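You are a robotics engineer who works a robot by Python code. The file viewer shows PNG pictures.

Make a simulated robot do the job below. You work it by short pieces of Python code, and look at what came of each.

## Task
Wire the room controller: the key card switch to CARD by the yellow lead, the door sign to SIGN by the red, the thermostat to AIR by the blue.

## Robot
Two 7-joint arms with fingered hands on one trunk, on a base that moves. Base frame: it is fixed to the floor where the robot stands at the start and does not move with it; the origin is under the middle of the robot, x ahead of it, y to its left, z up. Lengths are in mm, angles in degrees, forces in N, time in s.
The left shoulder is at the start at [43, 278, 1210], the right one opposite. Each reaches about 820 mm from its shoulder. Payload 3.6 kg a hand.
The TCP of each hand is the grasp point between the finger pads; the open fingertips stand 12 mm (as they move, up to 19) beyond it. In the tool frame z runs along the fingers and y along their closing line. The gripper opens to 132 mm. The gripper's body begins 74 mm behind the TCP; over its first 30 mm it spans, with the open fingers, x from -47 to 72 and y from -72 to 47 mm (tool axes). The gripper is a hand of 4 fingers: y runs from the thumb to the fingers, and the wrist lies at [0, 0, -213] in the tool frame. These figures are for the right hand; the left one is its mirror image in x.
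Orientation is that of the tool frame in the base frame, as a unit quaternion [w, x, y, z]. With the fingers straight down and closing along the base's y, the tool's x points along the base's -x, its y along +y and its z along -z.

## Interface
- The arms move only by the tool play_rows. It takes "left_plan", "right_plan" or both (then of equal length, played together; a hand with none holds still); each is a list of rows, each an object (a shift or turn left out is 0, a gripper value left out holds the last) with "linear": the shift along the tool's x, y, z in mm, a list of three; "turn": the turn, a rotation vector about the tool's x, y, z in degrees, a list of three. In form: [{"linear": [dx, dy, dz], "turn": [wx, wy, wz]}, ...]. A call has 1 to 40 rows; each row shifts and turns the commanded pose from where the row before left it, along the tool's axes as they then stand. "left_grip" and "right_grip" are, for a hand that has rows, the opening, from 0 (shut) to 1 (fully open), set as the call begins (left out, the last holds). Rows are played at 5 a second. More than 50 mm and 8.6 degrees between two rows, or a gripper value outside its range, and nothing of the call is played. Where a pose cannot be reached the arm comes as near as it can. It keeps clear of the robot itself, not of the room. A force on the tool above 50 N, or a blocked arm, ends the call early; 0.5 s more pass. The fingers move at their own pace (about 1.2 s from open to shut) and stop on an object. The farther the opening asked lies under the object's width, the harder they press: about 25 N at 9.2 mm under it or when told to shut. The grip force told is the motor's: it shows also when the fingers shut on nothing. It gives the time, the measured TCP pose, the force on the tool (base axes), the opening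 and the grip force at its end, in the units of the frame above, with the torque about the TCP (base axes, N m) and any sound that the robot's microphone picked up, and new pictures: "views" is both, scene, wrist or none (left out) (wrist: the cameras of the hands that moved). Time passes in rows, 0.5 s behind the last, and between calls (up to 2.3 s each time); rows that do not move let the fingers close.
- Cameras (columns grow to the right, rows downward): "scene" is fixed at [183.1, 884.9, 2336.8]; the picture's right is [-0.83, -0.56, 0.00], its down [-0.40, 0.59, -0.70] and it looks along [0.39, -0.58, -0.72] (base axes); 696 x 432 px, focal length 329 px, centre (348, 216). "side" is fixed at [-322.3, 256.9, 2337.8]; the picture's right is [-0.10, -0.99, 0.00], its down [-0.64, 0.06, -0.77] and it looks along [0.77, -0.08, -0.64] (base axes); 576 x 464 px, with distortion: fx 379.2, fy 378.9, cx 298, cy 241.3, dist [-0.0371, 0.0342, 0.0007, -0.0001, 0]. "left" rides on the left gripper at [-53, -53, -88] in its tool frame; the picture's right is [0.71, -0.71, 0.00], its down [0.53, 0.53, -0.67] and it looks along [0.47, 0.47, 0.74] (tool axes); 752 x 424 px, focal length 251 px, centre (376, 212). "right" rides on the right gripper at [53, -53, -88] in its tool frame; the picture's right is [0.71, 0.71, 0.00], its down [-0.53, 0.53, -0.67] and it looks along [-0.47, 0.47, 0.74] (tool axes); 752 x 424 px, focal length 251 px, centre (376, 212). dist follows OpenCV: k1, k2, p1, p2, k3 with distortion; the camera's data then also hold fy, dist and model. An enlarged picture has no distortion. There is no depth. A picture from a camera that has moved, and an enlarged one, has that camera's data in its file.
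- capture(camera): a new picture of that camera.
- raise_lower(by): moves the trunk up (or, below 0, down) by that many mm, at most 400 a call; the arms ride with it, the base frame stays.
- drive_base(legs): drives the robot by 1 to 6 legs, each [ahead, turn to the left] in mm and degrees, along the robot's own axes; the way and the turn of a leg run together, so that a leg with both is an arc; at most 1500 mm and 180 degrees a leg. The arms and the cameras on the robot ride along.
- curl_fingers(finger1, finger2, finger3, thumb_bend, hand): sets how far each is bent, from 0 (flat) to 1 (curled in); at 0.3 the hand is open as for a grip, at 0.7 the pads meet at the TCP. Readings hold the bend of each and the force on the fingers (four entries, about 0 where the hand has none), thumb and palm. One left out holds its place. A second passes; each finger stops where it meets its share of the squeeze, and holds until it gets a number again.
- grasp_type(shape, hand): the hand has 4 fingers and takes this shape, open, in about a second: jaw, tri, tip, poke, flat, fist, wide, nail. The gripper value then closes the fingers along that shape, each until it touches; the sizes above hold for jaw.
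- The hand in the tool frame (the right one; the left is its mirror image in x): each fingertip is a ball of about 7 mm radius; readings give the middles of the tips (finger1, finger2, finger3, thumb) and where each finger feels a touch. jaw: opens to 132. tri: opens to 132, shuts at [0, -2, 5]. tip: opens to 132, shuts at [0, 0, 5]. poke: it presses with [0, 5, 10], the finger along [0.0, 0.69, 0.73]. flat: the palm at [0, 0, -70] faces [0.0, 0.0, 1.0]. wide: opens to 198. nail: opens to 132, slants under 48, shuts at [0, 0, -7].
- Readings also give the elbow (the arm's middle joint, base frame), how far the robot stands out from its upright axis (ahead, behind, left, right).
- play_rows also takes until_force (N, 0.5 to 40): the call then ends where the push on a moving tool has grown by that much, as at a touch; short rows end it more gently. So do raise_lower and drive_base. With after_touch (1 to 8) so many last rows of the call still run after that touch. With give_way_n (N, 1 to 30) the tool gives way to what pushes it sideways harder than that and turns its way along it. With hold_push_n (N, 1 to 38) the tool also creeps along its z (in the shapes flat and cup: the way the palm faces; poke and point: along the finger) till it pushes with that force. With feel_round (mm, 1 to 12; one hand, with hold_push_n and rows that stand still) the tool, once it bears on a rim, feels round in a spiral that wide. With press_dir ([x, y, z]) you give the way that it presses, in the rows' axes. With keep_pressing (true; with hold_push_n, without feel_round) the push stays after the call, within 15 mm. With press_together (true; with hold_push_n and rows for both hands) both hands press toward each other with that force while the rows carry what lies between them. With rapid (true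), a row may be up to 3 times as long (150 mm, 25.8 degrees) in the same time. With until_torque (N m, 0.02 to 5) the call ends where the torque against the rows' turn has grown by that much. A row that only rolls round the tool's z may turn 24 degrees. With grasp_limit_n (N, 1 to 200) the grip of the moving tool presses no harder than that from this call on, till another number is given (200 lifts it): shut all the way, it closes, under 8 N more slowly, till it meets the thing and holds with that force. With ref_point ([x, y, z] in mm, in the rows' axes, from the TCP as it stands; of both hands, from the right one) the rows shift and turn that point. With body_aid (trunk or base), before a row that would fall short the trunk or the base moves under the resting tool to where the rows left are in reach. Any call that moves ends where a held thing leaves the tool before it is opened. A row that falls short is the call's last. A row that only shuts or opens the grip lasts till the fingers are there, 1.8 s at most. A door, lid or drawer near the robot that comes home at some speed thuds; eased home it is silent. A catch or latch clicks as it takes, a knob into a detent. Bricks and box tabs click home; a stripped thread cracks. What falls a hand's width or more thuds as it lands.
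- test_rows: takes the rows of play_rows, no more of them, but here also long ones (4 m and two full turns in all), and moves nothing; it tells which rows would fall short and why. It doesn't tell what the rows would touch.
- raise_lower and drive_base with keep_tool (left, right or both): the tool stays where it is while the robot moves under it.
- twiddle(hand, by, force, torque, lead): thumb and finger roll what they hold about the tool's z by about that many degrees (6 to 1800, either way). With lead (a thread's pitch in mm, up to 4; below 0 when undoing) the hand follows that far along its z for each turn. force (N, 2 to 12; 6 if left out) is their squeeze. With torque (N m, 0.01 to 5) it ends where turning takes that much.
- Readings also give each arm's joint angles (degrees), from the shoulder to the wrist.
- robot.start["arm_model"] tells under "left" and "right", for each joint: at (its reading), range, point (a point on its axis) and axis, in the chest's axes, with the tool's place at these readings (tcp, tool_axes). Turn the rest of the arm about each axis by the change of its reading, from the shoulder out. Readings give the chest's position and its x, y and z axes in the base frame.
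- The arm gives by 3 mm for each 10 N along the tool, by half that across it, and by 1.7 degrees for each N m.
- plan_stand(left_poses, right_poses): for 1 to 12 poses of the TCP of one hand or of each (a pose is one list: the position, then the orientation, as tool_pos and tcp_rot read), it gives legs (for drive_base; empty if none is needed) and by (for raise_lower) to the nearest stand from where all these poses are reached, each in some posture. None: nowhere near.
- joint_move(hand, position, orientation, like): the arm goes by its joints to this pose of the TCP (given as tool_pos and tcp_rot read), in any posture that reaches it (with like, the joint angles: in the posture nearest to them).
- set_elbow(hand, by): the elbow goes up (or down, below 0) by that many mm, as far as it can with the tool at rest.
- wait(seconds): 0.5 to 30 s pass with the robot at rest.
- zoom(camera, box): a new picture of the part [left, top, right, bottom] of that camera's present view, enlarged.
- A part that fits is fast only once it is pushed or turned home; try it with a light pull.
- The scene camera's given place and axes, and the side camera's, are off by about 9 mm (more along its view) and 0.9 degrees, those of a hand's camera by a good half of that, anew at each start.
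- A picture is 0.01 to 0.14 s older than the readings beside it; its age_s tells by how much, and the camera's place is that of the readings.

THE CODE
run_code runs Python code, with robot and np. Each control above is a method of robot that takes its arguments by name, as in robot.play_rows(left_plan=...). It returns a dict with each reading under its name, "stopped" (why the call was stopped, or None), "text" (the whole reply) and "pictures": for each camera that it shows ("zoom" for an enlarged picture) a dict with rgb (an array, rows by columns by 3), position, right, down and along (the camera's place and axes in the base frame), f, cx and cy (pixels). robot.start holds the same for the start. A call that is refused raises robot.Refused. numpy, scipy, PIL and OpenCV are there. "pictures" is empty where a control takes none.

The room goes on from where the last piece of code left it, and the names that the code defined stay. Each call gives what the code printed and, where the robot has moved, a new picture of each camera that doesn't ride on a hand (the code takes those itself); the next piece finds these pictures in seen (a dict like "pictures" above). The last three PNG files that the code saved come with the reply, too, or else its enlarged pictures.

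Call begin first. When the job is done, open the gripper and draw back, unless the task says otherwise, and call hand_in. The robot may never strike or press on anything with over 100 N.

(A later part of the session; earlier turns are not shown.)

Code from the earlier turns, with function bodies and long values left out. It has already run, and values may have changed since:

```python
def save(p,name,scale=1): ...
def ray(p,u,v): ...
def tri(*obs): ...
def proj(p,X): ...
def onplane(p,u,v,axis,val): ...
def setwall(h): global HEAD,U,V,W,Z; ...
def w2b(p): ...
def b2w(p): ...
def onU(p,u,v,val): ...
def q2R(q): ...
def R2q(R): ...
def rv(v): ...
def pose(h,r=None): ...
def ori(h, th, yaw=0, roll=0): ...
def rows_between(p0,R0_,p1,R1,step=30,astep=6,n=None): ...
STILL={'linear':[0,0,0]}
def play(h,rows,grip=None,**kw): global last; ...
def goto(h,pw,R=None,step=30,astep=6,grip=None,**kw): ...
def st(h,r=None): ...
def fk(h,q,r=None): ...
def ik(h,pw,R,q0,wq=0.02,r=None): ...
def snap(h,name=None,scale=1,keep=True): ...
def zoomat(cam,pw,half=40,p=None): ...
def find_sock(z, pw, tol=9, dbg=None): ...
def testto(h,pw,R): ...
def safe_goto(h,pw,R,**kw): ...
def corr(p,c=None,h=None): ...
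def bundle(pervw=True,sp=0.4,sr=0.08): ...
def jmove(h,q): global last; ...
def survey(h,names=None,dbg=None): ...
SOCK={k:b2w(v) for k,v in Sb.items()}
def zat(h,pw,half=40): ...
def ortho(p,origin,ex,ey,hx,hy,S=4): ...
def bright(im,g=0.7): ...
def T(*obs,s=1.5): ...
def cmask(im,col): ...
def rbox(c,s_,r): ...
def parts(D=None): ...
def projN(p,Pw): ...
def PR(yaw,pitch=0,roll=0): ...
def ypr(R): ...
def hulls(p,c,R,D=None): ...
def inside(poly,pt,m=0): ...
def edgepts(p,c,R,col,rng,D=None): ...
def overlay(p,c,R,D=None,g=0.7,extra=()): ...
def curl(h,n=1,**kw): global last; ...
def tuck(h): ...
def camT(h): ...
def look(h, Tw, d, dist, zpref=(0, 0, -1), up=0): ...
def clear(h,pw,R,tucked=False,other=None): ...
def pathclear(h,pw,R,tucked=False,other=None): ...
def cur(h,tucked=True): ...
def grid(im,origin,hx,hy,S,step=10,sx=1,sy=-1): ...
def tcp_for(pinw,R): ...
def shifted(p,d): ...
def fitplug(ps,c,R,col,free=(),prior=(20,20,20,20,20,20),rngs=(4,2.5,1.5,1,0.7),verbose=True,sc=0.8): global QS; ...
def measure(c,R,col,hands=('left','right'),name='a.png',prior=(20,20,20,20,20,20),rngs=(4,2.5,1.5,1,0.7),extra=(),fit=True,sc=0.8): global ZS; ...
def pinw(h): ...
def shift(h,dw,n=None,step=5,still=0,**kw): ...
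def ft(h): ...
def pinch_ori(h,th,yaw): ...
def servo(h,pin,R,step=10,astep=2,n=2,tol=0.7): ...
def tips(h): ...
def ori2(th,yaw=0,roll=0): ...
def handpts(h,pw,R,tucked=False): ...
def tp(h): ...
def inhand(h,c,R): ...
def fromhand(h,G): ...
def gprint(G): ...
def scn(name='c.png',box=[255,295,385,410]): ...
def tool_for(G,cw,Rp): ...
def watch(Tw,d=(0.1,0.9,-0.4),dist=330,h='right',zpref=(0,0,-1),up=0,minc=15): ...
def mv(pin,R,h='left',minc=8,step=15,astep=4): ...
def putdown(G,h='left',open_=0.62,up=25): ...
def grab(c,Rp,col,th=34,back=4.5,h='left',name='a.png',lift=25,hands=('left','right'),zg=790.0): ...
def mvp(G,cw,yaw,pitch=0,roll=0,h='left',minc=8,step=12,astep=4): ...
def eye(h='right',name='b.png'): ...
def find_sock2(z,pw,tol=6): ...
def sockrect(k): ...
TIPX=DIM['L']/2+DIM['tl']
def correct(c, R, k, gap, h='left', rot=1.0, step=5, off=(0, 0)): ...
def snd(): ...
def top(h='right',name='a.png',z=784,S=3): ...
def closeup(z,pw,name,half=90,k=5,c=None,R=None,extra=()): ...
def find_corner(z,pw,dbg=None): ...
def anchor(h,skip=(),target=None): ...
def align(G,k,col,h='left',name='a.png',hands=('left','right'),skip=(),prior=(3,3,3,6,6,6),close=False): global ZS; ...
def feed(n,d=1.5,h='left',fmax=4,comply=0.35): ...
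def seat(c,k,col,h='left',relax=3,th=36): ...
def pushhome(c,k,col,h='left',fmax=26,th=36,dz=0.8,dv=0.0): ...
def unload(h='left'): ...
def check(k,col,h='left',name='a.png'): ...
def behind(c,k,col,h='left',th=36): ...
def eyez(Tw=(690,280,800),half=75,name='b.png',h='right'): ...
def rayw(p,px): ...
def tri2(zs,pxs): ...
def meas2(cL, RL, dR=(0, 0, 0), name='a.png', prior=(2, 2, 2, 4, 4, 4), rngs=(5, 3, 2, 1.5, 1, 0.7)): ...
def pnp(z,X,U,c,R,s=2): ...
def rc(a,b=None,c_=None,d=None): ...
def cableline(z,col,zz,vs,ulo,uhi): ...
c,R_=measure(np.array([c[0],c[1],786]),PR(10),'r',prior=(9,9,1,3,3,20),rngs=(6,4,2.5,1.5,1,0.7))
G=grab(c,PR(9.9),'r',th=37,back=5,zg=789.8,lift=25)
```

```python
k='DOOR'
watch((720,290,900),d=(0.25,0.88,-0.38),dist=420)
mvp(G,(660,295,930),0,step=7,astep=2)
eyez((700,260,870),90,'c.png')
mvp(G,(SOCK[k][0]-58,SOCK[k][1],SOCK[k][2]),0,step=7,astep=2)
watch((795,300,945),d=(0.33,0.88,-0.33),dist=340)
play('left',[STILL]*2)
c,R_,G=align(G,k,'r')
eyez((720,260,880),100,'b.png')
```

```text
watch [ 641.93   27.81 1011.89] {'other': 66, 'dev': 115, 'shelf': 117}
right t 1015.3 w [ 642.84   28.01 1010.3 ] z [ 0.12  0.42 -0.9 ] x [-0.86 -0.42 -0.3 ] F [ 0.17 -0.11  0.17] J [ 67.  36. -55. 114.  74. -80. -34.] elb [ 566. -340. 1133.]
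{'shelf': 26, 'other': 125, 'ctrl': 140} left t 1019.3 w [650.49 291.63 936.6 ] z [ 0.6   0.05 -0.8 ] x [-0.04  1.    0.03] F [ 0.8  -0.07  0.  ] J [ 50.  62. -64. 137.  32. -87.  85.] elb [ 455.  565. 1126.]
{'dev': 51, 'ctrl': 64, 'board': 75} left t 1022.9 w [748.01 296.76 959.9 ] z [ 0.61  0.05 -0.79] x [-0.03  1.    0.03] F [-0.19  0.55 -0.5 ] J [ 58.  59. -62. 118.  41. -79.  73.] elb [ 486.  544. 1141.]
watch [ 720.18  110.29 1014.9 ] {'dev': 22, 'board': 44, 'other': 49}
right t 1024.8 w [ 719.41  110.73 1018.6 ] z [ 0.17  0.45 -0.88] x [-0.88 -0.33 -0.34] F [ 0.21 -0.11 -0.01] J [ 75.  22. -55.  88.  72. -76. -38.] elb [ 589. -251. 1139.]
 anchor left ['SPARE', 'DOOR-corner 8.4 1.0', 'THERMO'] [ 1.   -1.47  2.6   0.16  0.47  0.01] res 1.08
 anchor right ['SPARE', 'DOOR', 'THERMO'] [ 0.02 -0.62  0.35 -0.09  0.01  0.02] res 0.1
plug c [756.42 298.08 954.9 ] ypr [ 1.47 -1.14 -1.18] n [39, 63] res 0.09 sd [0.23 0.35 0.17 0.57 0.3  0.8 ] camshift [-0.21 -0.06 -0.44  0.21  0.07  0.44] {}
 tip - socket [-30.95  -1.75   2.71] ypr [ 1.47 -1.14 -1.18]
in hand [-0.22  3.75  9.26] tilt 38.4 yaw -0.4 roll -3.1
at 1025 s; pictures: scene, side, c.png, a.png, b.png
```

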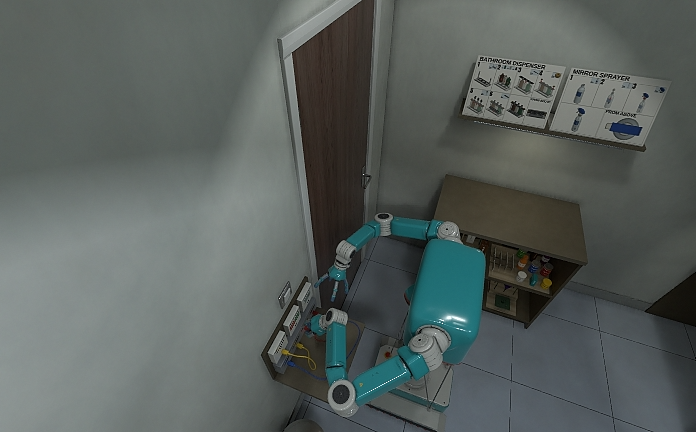

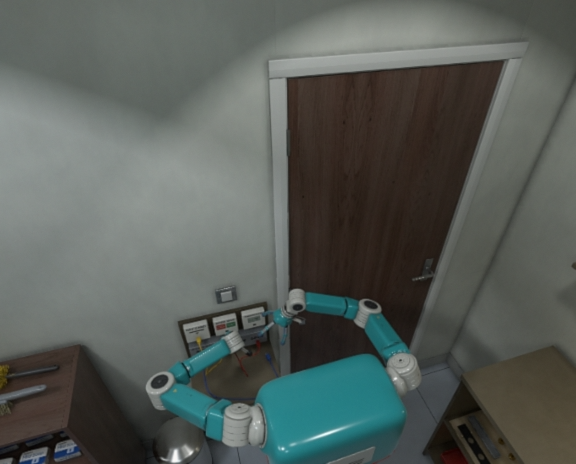

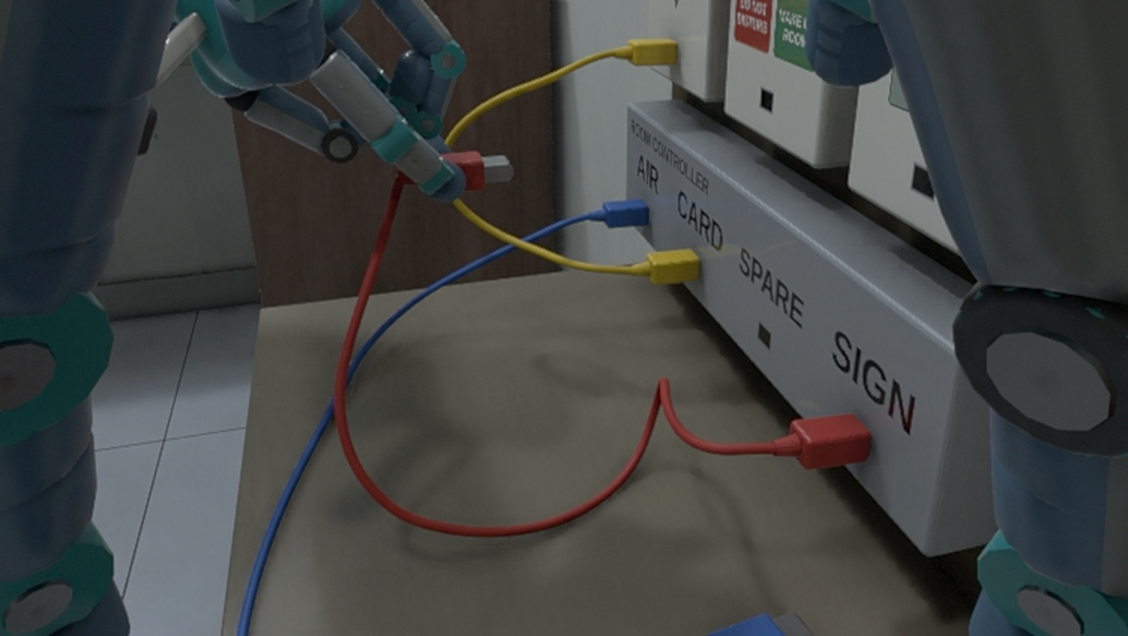

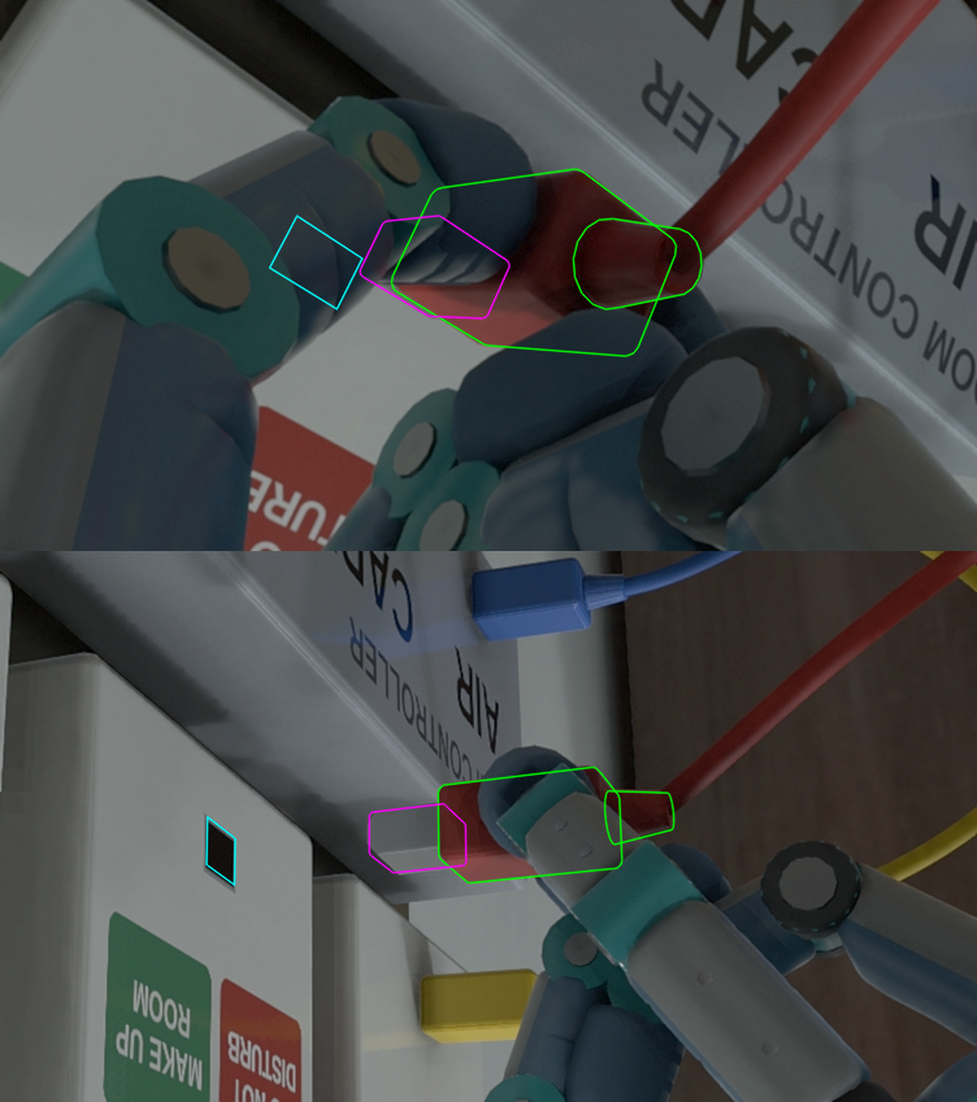

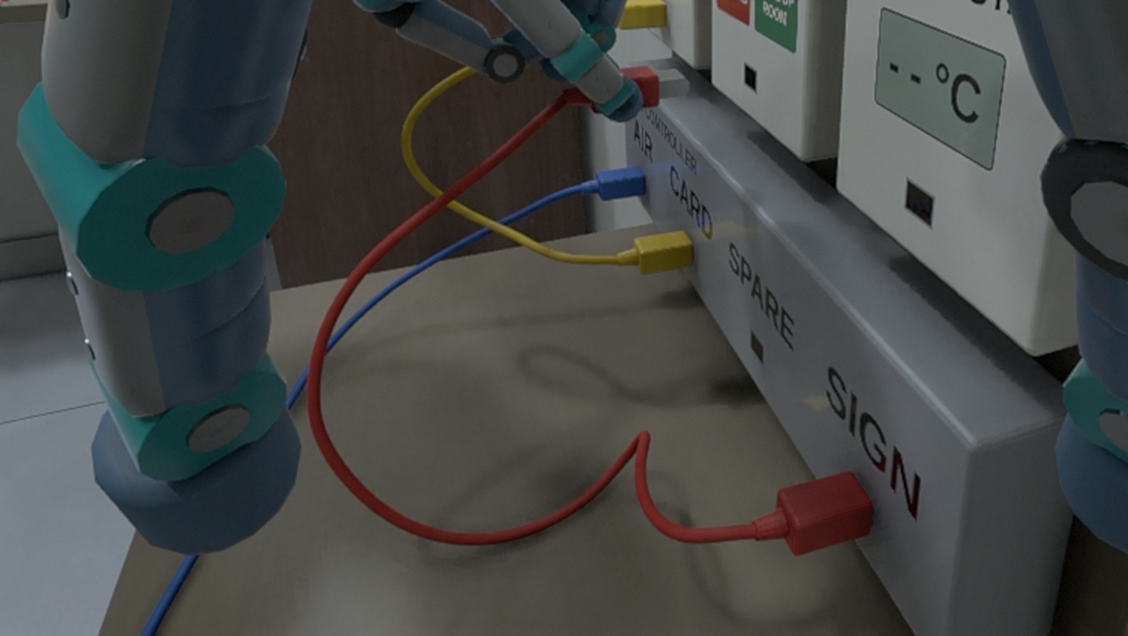

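```python
_anchor=anchor
NOCORNER=True
def anchor(h,skip=(),target=None): return _anchor(h,skip,None if NOCORNER else target)
c,R_,G=align(G,k,'r',name=None)
correct(c,R_,k,7)
c,R_,G=align(inhand('left',np.array(SOCK[k])-[7+TIPX,0,0],PR(0)),k,'r',close=True)
```

```text
anchor left ['SPARE', 'THERMO'] [-0.18 -0.75  1.06 -0.13 -0.02  0.02] res 0.09
 anchor right ['SPARE', 'DOOR', 'THERMO'] [ 0.04 -0.6   0.35 -0.1   0.01  0.02] res 0.11
plug c [756.71 299.51 953.78] ypr [ 0.9  -0.5  -0.68] n [39, 63] res 0.06 sd [0.22 0.31 0.16 0.55 0.28 0.75] camshift [-0.08  0.06  0.02  0.08 -0.06 -0.02] {}
 tip - socket [-30.66  -0.59   1.9 ] ypr [ 0.9  -0.5  -0.68]
in hand [ 1.16  3.31 10.39] tilt 37.8 yaw -1.0 roll -2.6
 anchor left ['SPARE', 'THERMO'] [-0.25 -0.79 -0.5  -0.11  0.03  0.01] res 0.07
 anchor right ['SPARE', 'DOOR', 'THERMO'] [-0.01 -0.65  0.33 -0.09  0.    0.02] res 0.09
plug c [781.04 300.86 951.26] ypr [ 0.25 -0.01  0.35] n [42, 63] res 0.08 sd [0.24 0.32 0.17 0.58 0.28 0.72] camshift [-0.09  0.08  0.03  0.09 -0.08 -0.03] {}
 tip - socket [-6.32  0.45 -0.39] ypr [ 0.25 -0.01  0.35]
in hand [2.75 3.57 9.17] tilt 37.8 yaw -0.8 roll -2.1
at 1027 s; pictures: scene, side, a.png, b.png
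```

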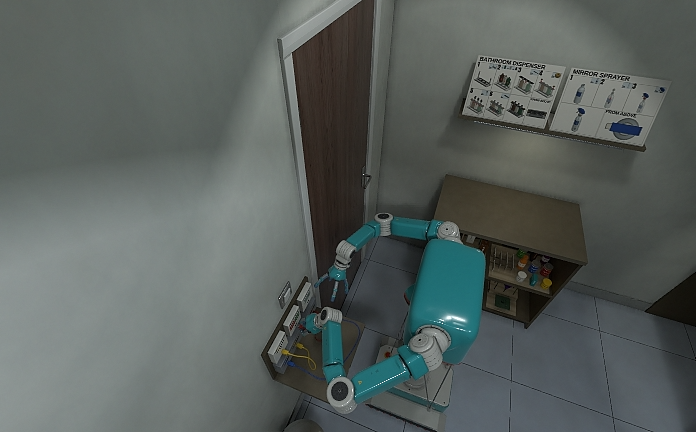

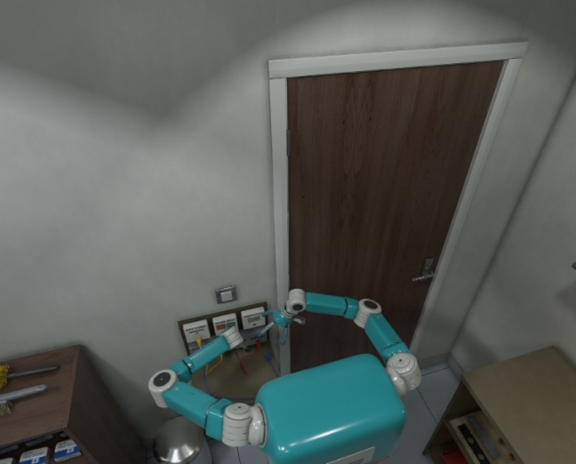

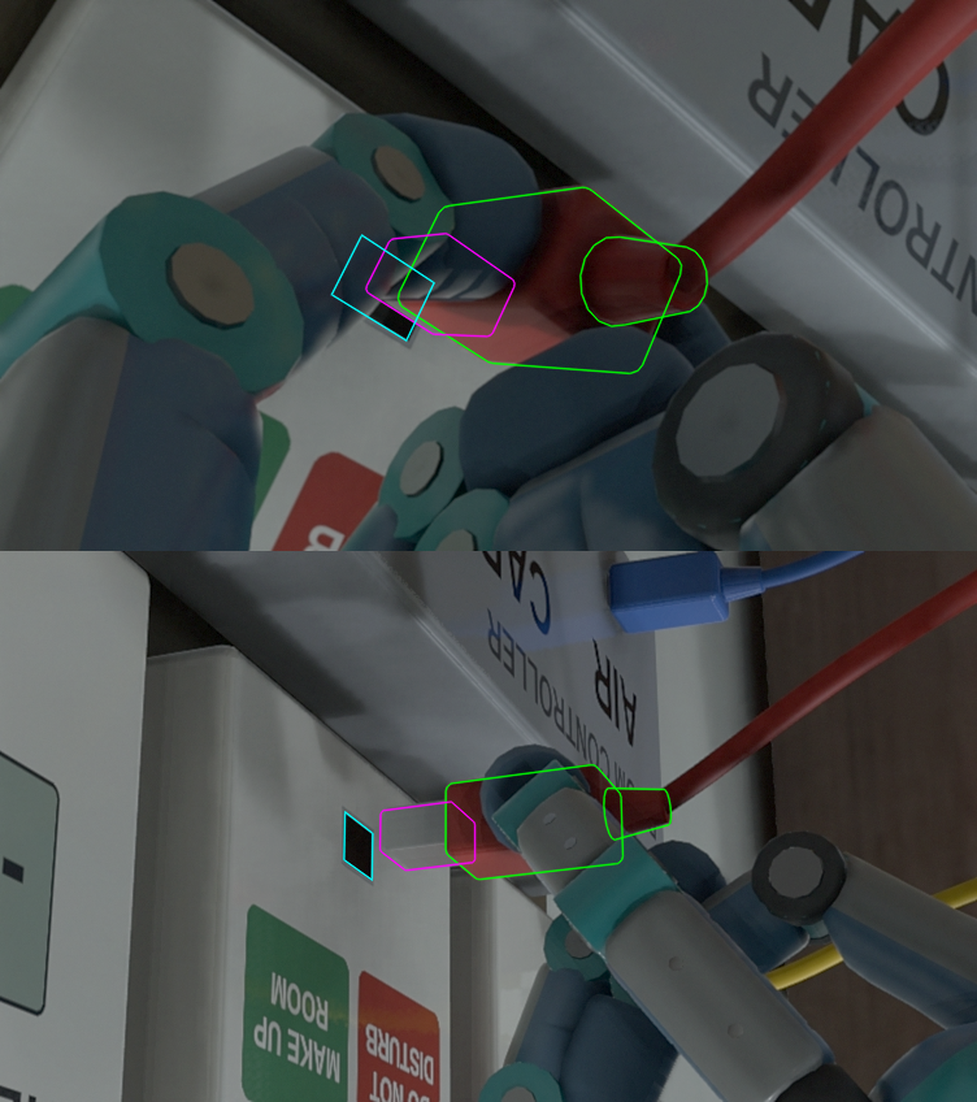

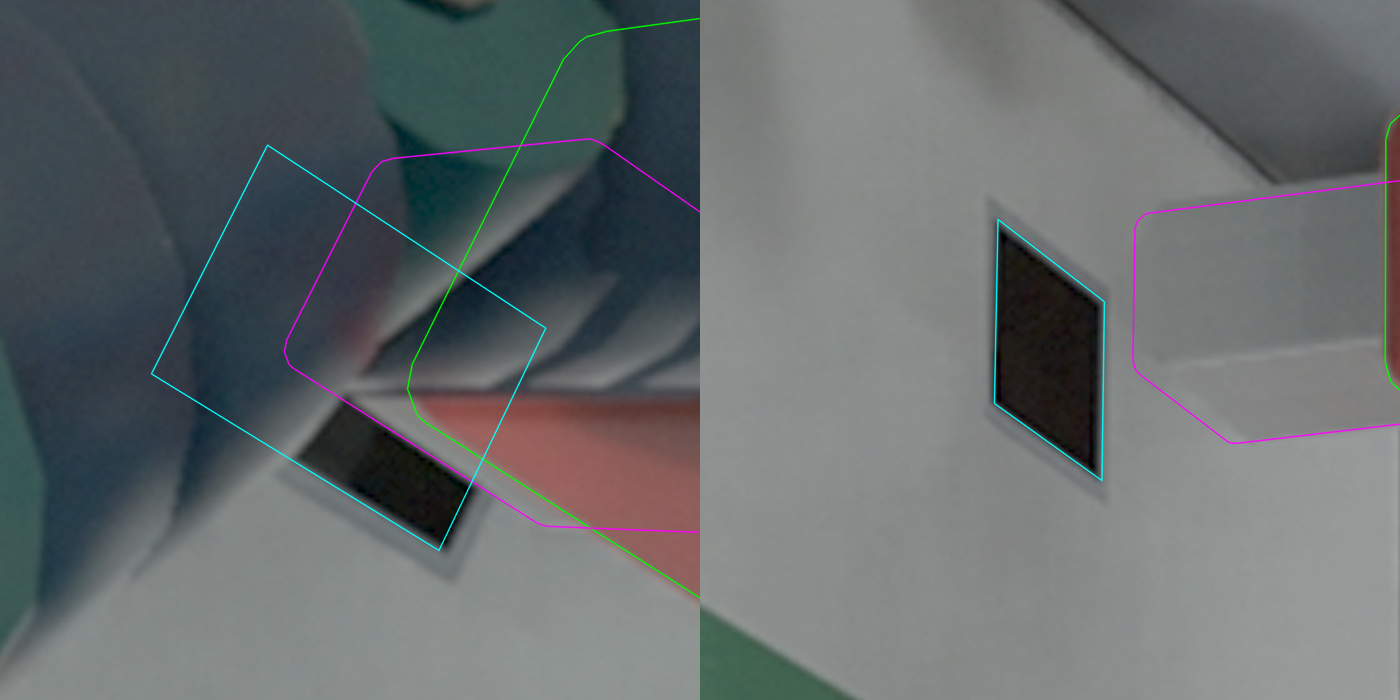

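```python
shift('left',(3.5,-0.2,0.3),step=2,still=2)
feed(10,d=1.5,fmax=5.2)
c,R_,G2=align(G,k,'r',close=True)
```

```text
0 pin [781.5  299.18 953.65] F [-0.15  0.13  0.16] ff [7.7, 0.0, 7.8, 0.0, 0.1, 0.0] []
1 pin [783.29 299.92 953.45] F [ 0.05 -0.08 -0.22] ff [7.8, 0.1, 7.8, 0.0, 0.0, 0.0] []
2 pin [784.71 299.83 953.65] F [-0.2  -0.13 -0.29] ff [7.8, 0.1, 7.8, 0.0, 0.1, 0.0] []
3 pin [784.68 299.73 954.45] F [-1.13 -0.13 -0.25] ff [7.9, 0.0, 7.9, 0.1, 0.0, 0.0] []
4 pin [786.72 299.19 954.15] F [-3.22  0.06 -0.17] ff [8.2, 0.0, 8.3, 0.0, 0.1, 0.0] []
5 pin [786.73 300.71 954.04] F [-4.37  0.07  0.23] ff [8.5, 0.0, 8.3, 0.1, 0.0, 0.0] []
6 pin [788.78 300.28 953.44] F [-3.33  0.5  -0.02] ff [8.4, 0.0, 8.4, 0.0, 0.1, 0.0] []
7 pin [788.92 300.45 953.64] F [-4.11 -0.   -0.17] ff [8.5, 0.0, 8.3, 0.0, 0.1, 0.0] []
8 pin [790.   299.83 953.94] F [-5.51 -0.17 -0.08] ff [8.6, 0.0, 8.7, 0.0, 0.0, 0.1] []
 anchor left [] [0. 0. 0. 0. 0. 0.] res None
 anchor right ['SPARE', 'THERMO'] [-0.49 -0.49  0.03 -0.09  0.01  0.03] res 0.08
plug c [795.4  303.82 951.8 ] ypr [-0.86 -1.73 -0.45] n [38, 58] res 0.05 sd [0.39 0.84 0.34 0.6  0.37 0.95] camshift [-0.05  1.   -0.66  0.   -0.03  0.02] {}
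 tip - socket [ 8.02  2.88 -0.65] ypr [-0.86 -1.73 -0.45]
in hand [ 3.77  2.95 10.16] tilt 39.2 yaw -1.9 roll -2.9
at 1038 s; pictures: scene, side, a.png, b.png
```

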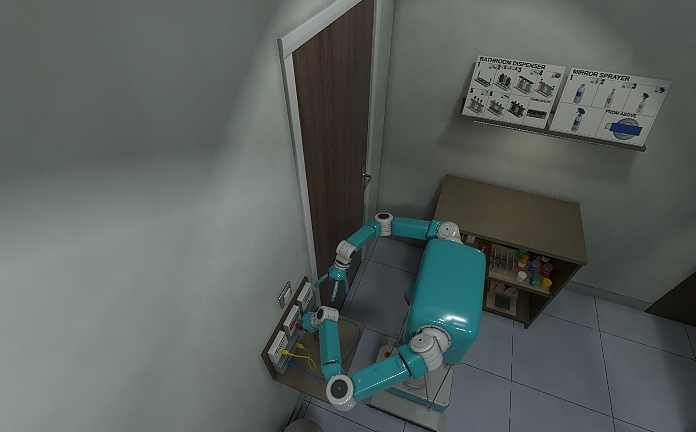

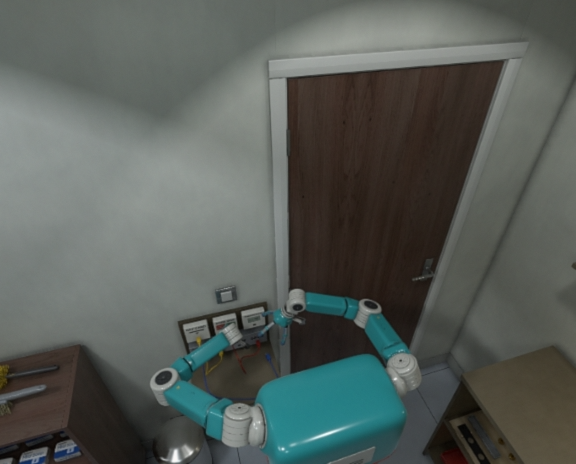

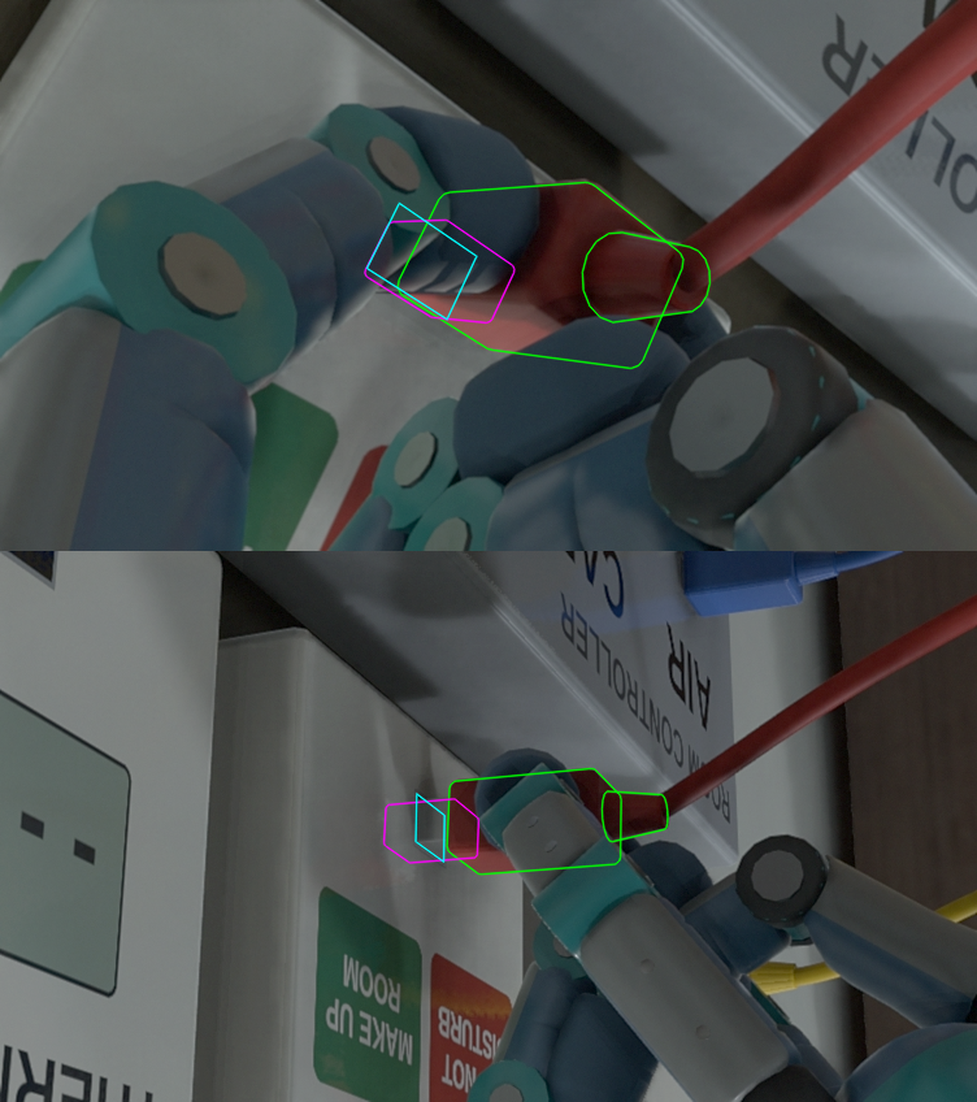

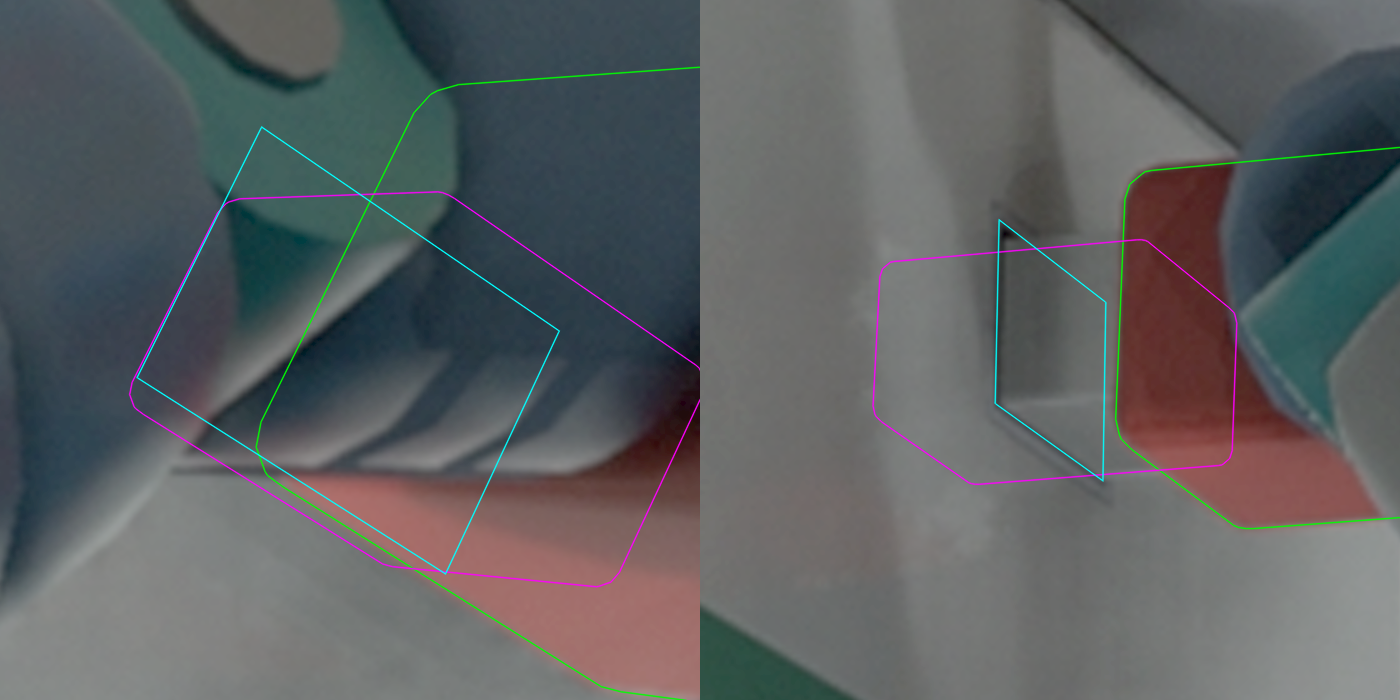

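```python
c,R_,G2=behind(c-[0.4,0,0],k,'r')
tp('left')
```

```text
pin [771.8  300.49 953.86] want [770.82 300.53 954.54]
 anchor left ['SPARE', 'THERMO'] [ 0.17  0.27  0.4  -0.15  0.01  0.07] res 0.1
 anchor right ['SPARE', 'THERMO'] [ 0.4  -0.41  0.77 -0.02 -0.02 -0.01] res 0.06
plug c [794.17 300.57 952.8 ] ypr [ 0.85 -2.48 -0.86] n [57, 78] res 0.05 sd [0.24 0.25 0.15 0.37 0.23 0.46] camshift [-0.05  0.06  0.01  0.06 -0.05 -0.01] {}
 tip - socket [ 6.78  0.44 -0.02] ypr [ 0.85 -2.48 -0.86]
in hand [ 0.13 17.46 19.03] tilt 38.5 yaw 1.1 roll -1.0
pin [771.8  300.49 953.86] F [ 0.1  -0.34 -0.28] f1 [-21.3, -0.7, 4.7] f3 [20.4, -0.5, 4.8] ff [0.0, 0.0, 0.1, 0.0, 0.0, 0.0] None
at 1043 s; pictures: scene, side, a.png
```

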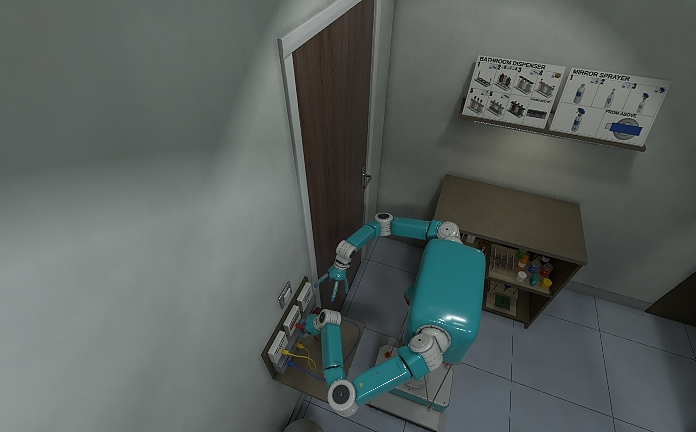

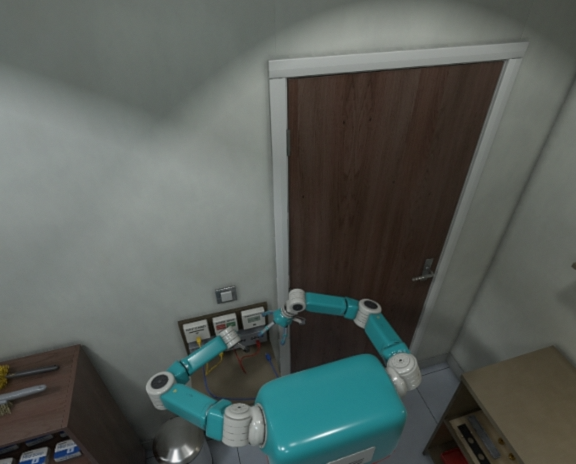

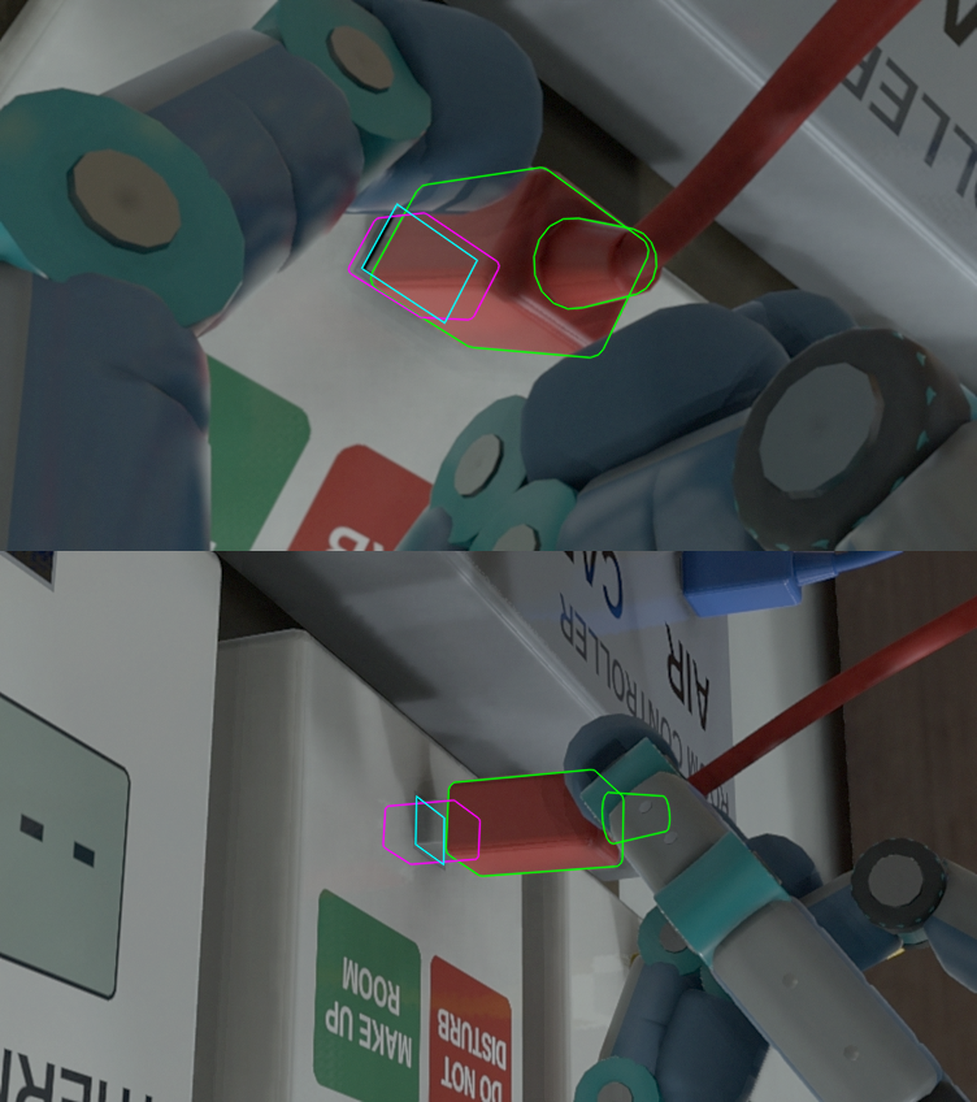

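```python
ok=pushhome(c+[0.6,0,0],k,'r',fmax=26,dv=0,dz=1.8); print(ok)
if ok:
    unload(); tp('left'); _=check(k,'r')
```

```text
pin [769.75 300.51 952.85] F [0.6  0.08 0.01] f1 [-8.0, 0.1, 4.8] f3 [7.9, 0.4, 3.8] ff [3.7, 0.1, 3.9, 0.1, 0.0, 0.1] [[-3.1, 0.5, 5.1], None, [2.6, 1.2, 3.9], None]
0 pin [770.25 300.   952.55] F [-2.03 -0.07 -0.23] ff [4.1, 0.0, 4.2, 0.0, 0.0, 0.0] []
1 pin [771.91 300.56 953.95] F [-3.88 -0.27 -0.04] ff [4.5, 0.0, 4.4, 0.0, 0.0, 0.0] []
2 pin [772.21 300.09 953.65] F [-5.22 -0.16  0.1 ] ff [4.4, 0.1, 4.8, 0.0, 0.0, 0.0] []
3 pin [772.61 300.52 953.65] F [-7.72 -0.48 -0.38] ff [5.2, 0.0, 5.0, 0.1, 0.1, 0.0] []
4 pin [772.95 300.24 953.44] F [-9.37 -0.07 -0.03] ff [5.3, 0.0, 5.5, 0.0, 0.0, 0.1] []
5 pin [772.3  301.5  953.04] F [-10.8    0.03  -0.14] ff [5.7, 0.1, 5.8, 0.0, 0.1, 0.1] []
6 pin [774.77 300.66 953.34] F [-12.3    0.09   0.09] ff [5.6, 0.0, 6.9, 0.1, 0.0, 0.0] []
7 pin [775.06 300.6  953.64] F [-13.35   0.4   -0.07] ff [6.0, 0.0, 9.1, 0.1, 0.1, 0.0] []
8 pin [774.31 299.   953.53] F [-15.62   0.08   0.  ] ff [7.1, 0.0, 9.6, 0.1, 0.0, 0.0] []
9 pin [776.86 299.49 952.23] F [-14.08  -0.07   0.09] ff [6.7, 0.1, 9.3, 0.1, 0.0, 0.0] []
10 pin [778.47 301.29 952.93] F [-13.95   0.61   0.16] ff [7.6, 0.0, 8.7, 0.1, 0.1, 0.1] ['heard: snap']
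pin [778.47 301.29 952.93] F [-13.95   0.61   0.16] f1 [-8.6, 0.1, 4.3] f3 [8.1, 0.0, 4.0] ff [7.6, 0.0, 8.7, 0.1, 0.1, 0.1] [[-4.0, 1.3, 6.6], None, [4.5, 1.7, 6.2], None]
True
unloaded [-2.16  0.19  0.12]
pin [773.48 301.67 955.66] F [-0.02  0.16  0.04] f1 [-23.4, 0.5, 4.9] f3 [23.0, -0.1, 4.9] ff [0.1, 0.0, 0.0, 0.0, 0.0, 0.0] None
 anchor left ['SPARE', 'THERMO'] [ 0.37 -1.42  0.56 -0.21 -0.01  0.03] res 0.13
 anchor right ['SPARE', 'THERMO'] [ 0.43 -0.42  0.74 -0.02 -0.02 -0.01] res 0.06
plug c [800.2  300.21 952.64] ypr [ 1.56 -2.53 -1.07] n [66, 80] res 0.06 sd [0.23 0.24 0.15 0.35 0.22 0.4 ] camshift [-0.11  0.07 -0.04  0.11 -0.07  0.04] {}
 tip - socket [12.8   0.41 -0.19] ypr [ 1.56 -2.53 -1.07]
in hand [-1.43 19.84 23.15] tilt 38.5 yaw 1.7 roll -1.3
at 1068 s; pictures: scene, side, a.png
```

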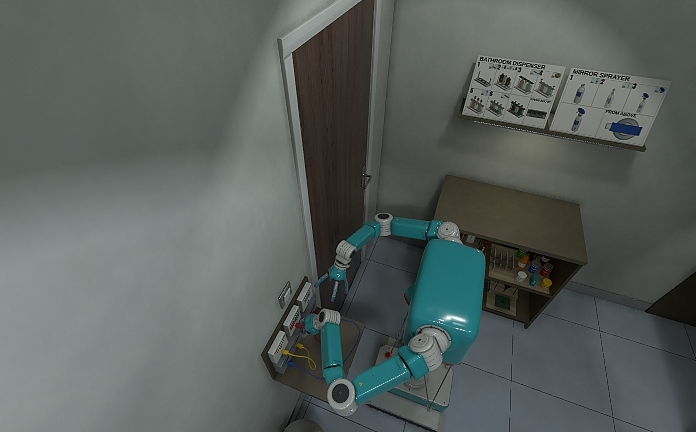

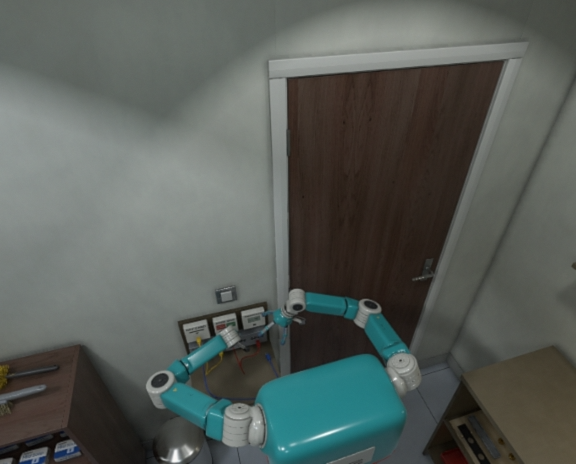

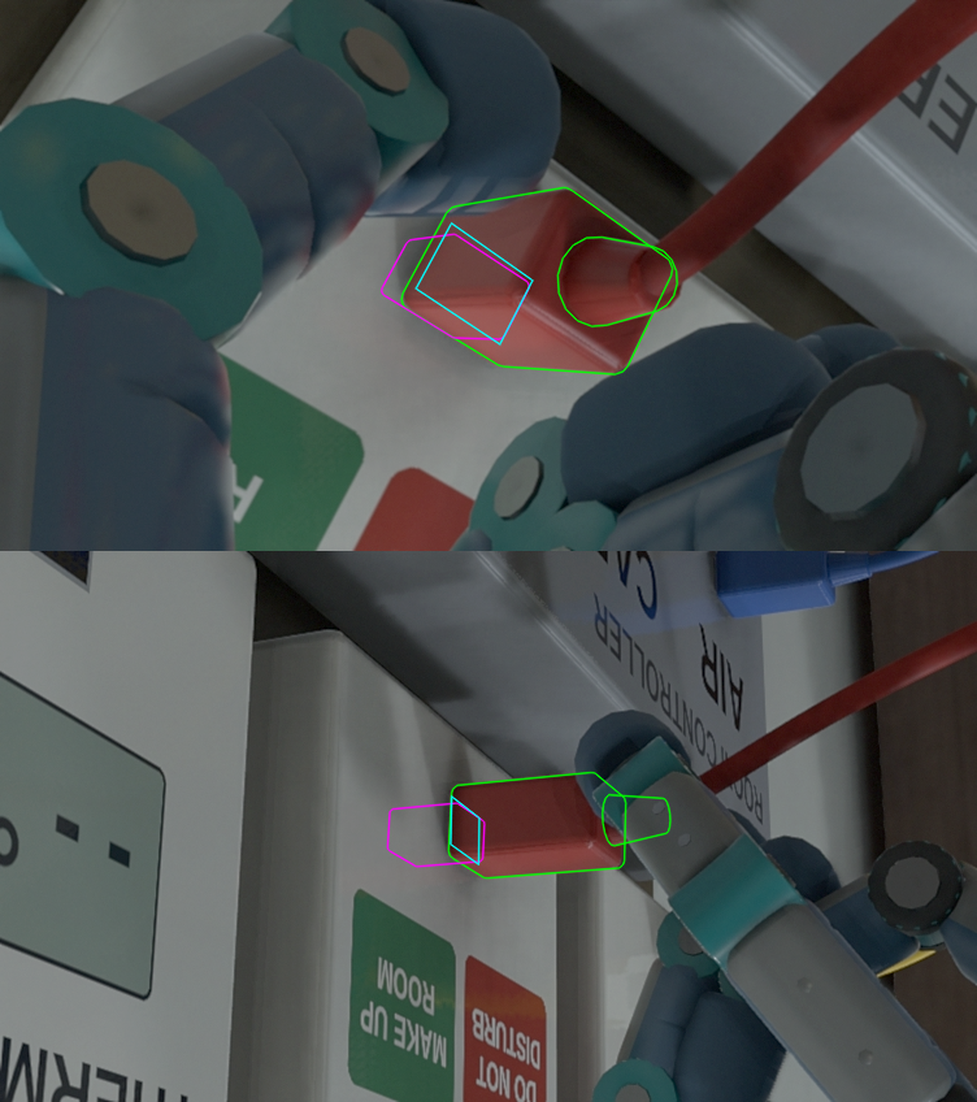

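```python
shift('left',(-10,0,25),step=6); shift('left',(-60,0,20),step=15)
watch((690,220,830),d=(0.15,0.8,-0.58),dist=430)
pa=corr(snap('right',keep=False)); za=corr(zoomat('right',np.array([700,220,840.]),110,pa))
save(bright(np.rot90(za['rgb'],2),0.75),'b.png',1.5)
top(name='a.png')
zsn=robot.zoom(camera='scene',box=[275,285,385,385])['pictures']['zoom']; save(bright(zsn['rgb'],0.8),'c.png',1.5)
cb,Rb=measure(np.array([743,140,786.]),PR(3),'b',hands=('right',),prior=(9,9,0.3,1,1,20),rngs=(6,4,2.5,1.5,1,0.7),name=None)
```

```text
watch [ 640.58  -24.85 1006.01] {'dev': 23, 'board': 43, 'wall': 55}
right t 1073.0 w [ 640.54  -26.31 1007.9 ] z [ 0.04  0.22 -0.98] x [-0.83 -0.54 -0.15] F [ 0.27 -0.25 -0.02] J [ 71.  40. -55. 112.  82. -91. -41.] elb [ 567. -345. 1152.]
plug c [739.87 139.62 785.79] ypr [ 7.83 -0.18 -0.42] n [110] res 0.04 sd [0.83 0.94 0.29 0.83 0.69 0.59] camshift [0.02 0.   1.49] {}
at 1073 s; pictures: scene, side, b.png, a.png, c.png
```

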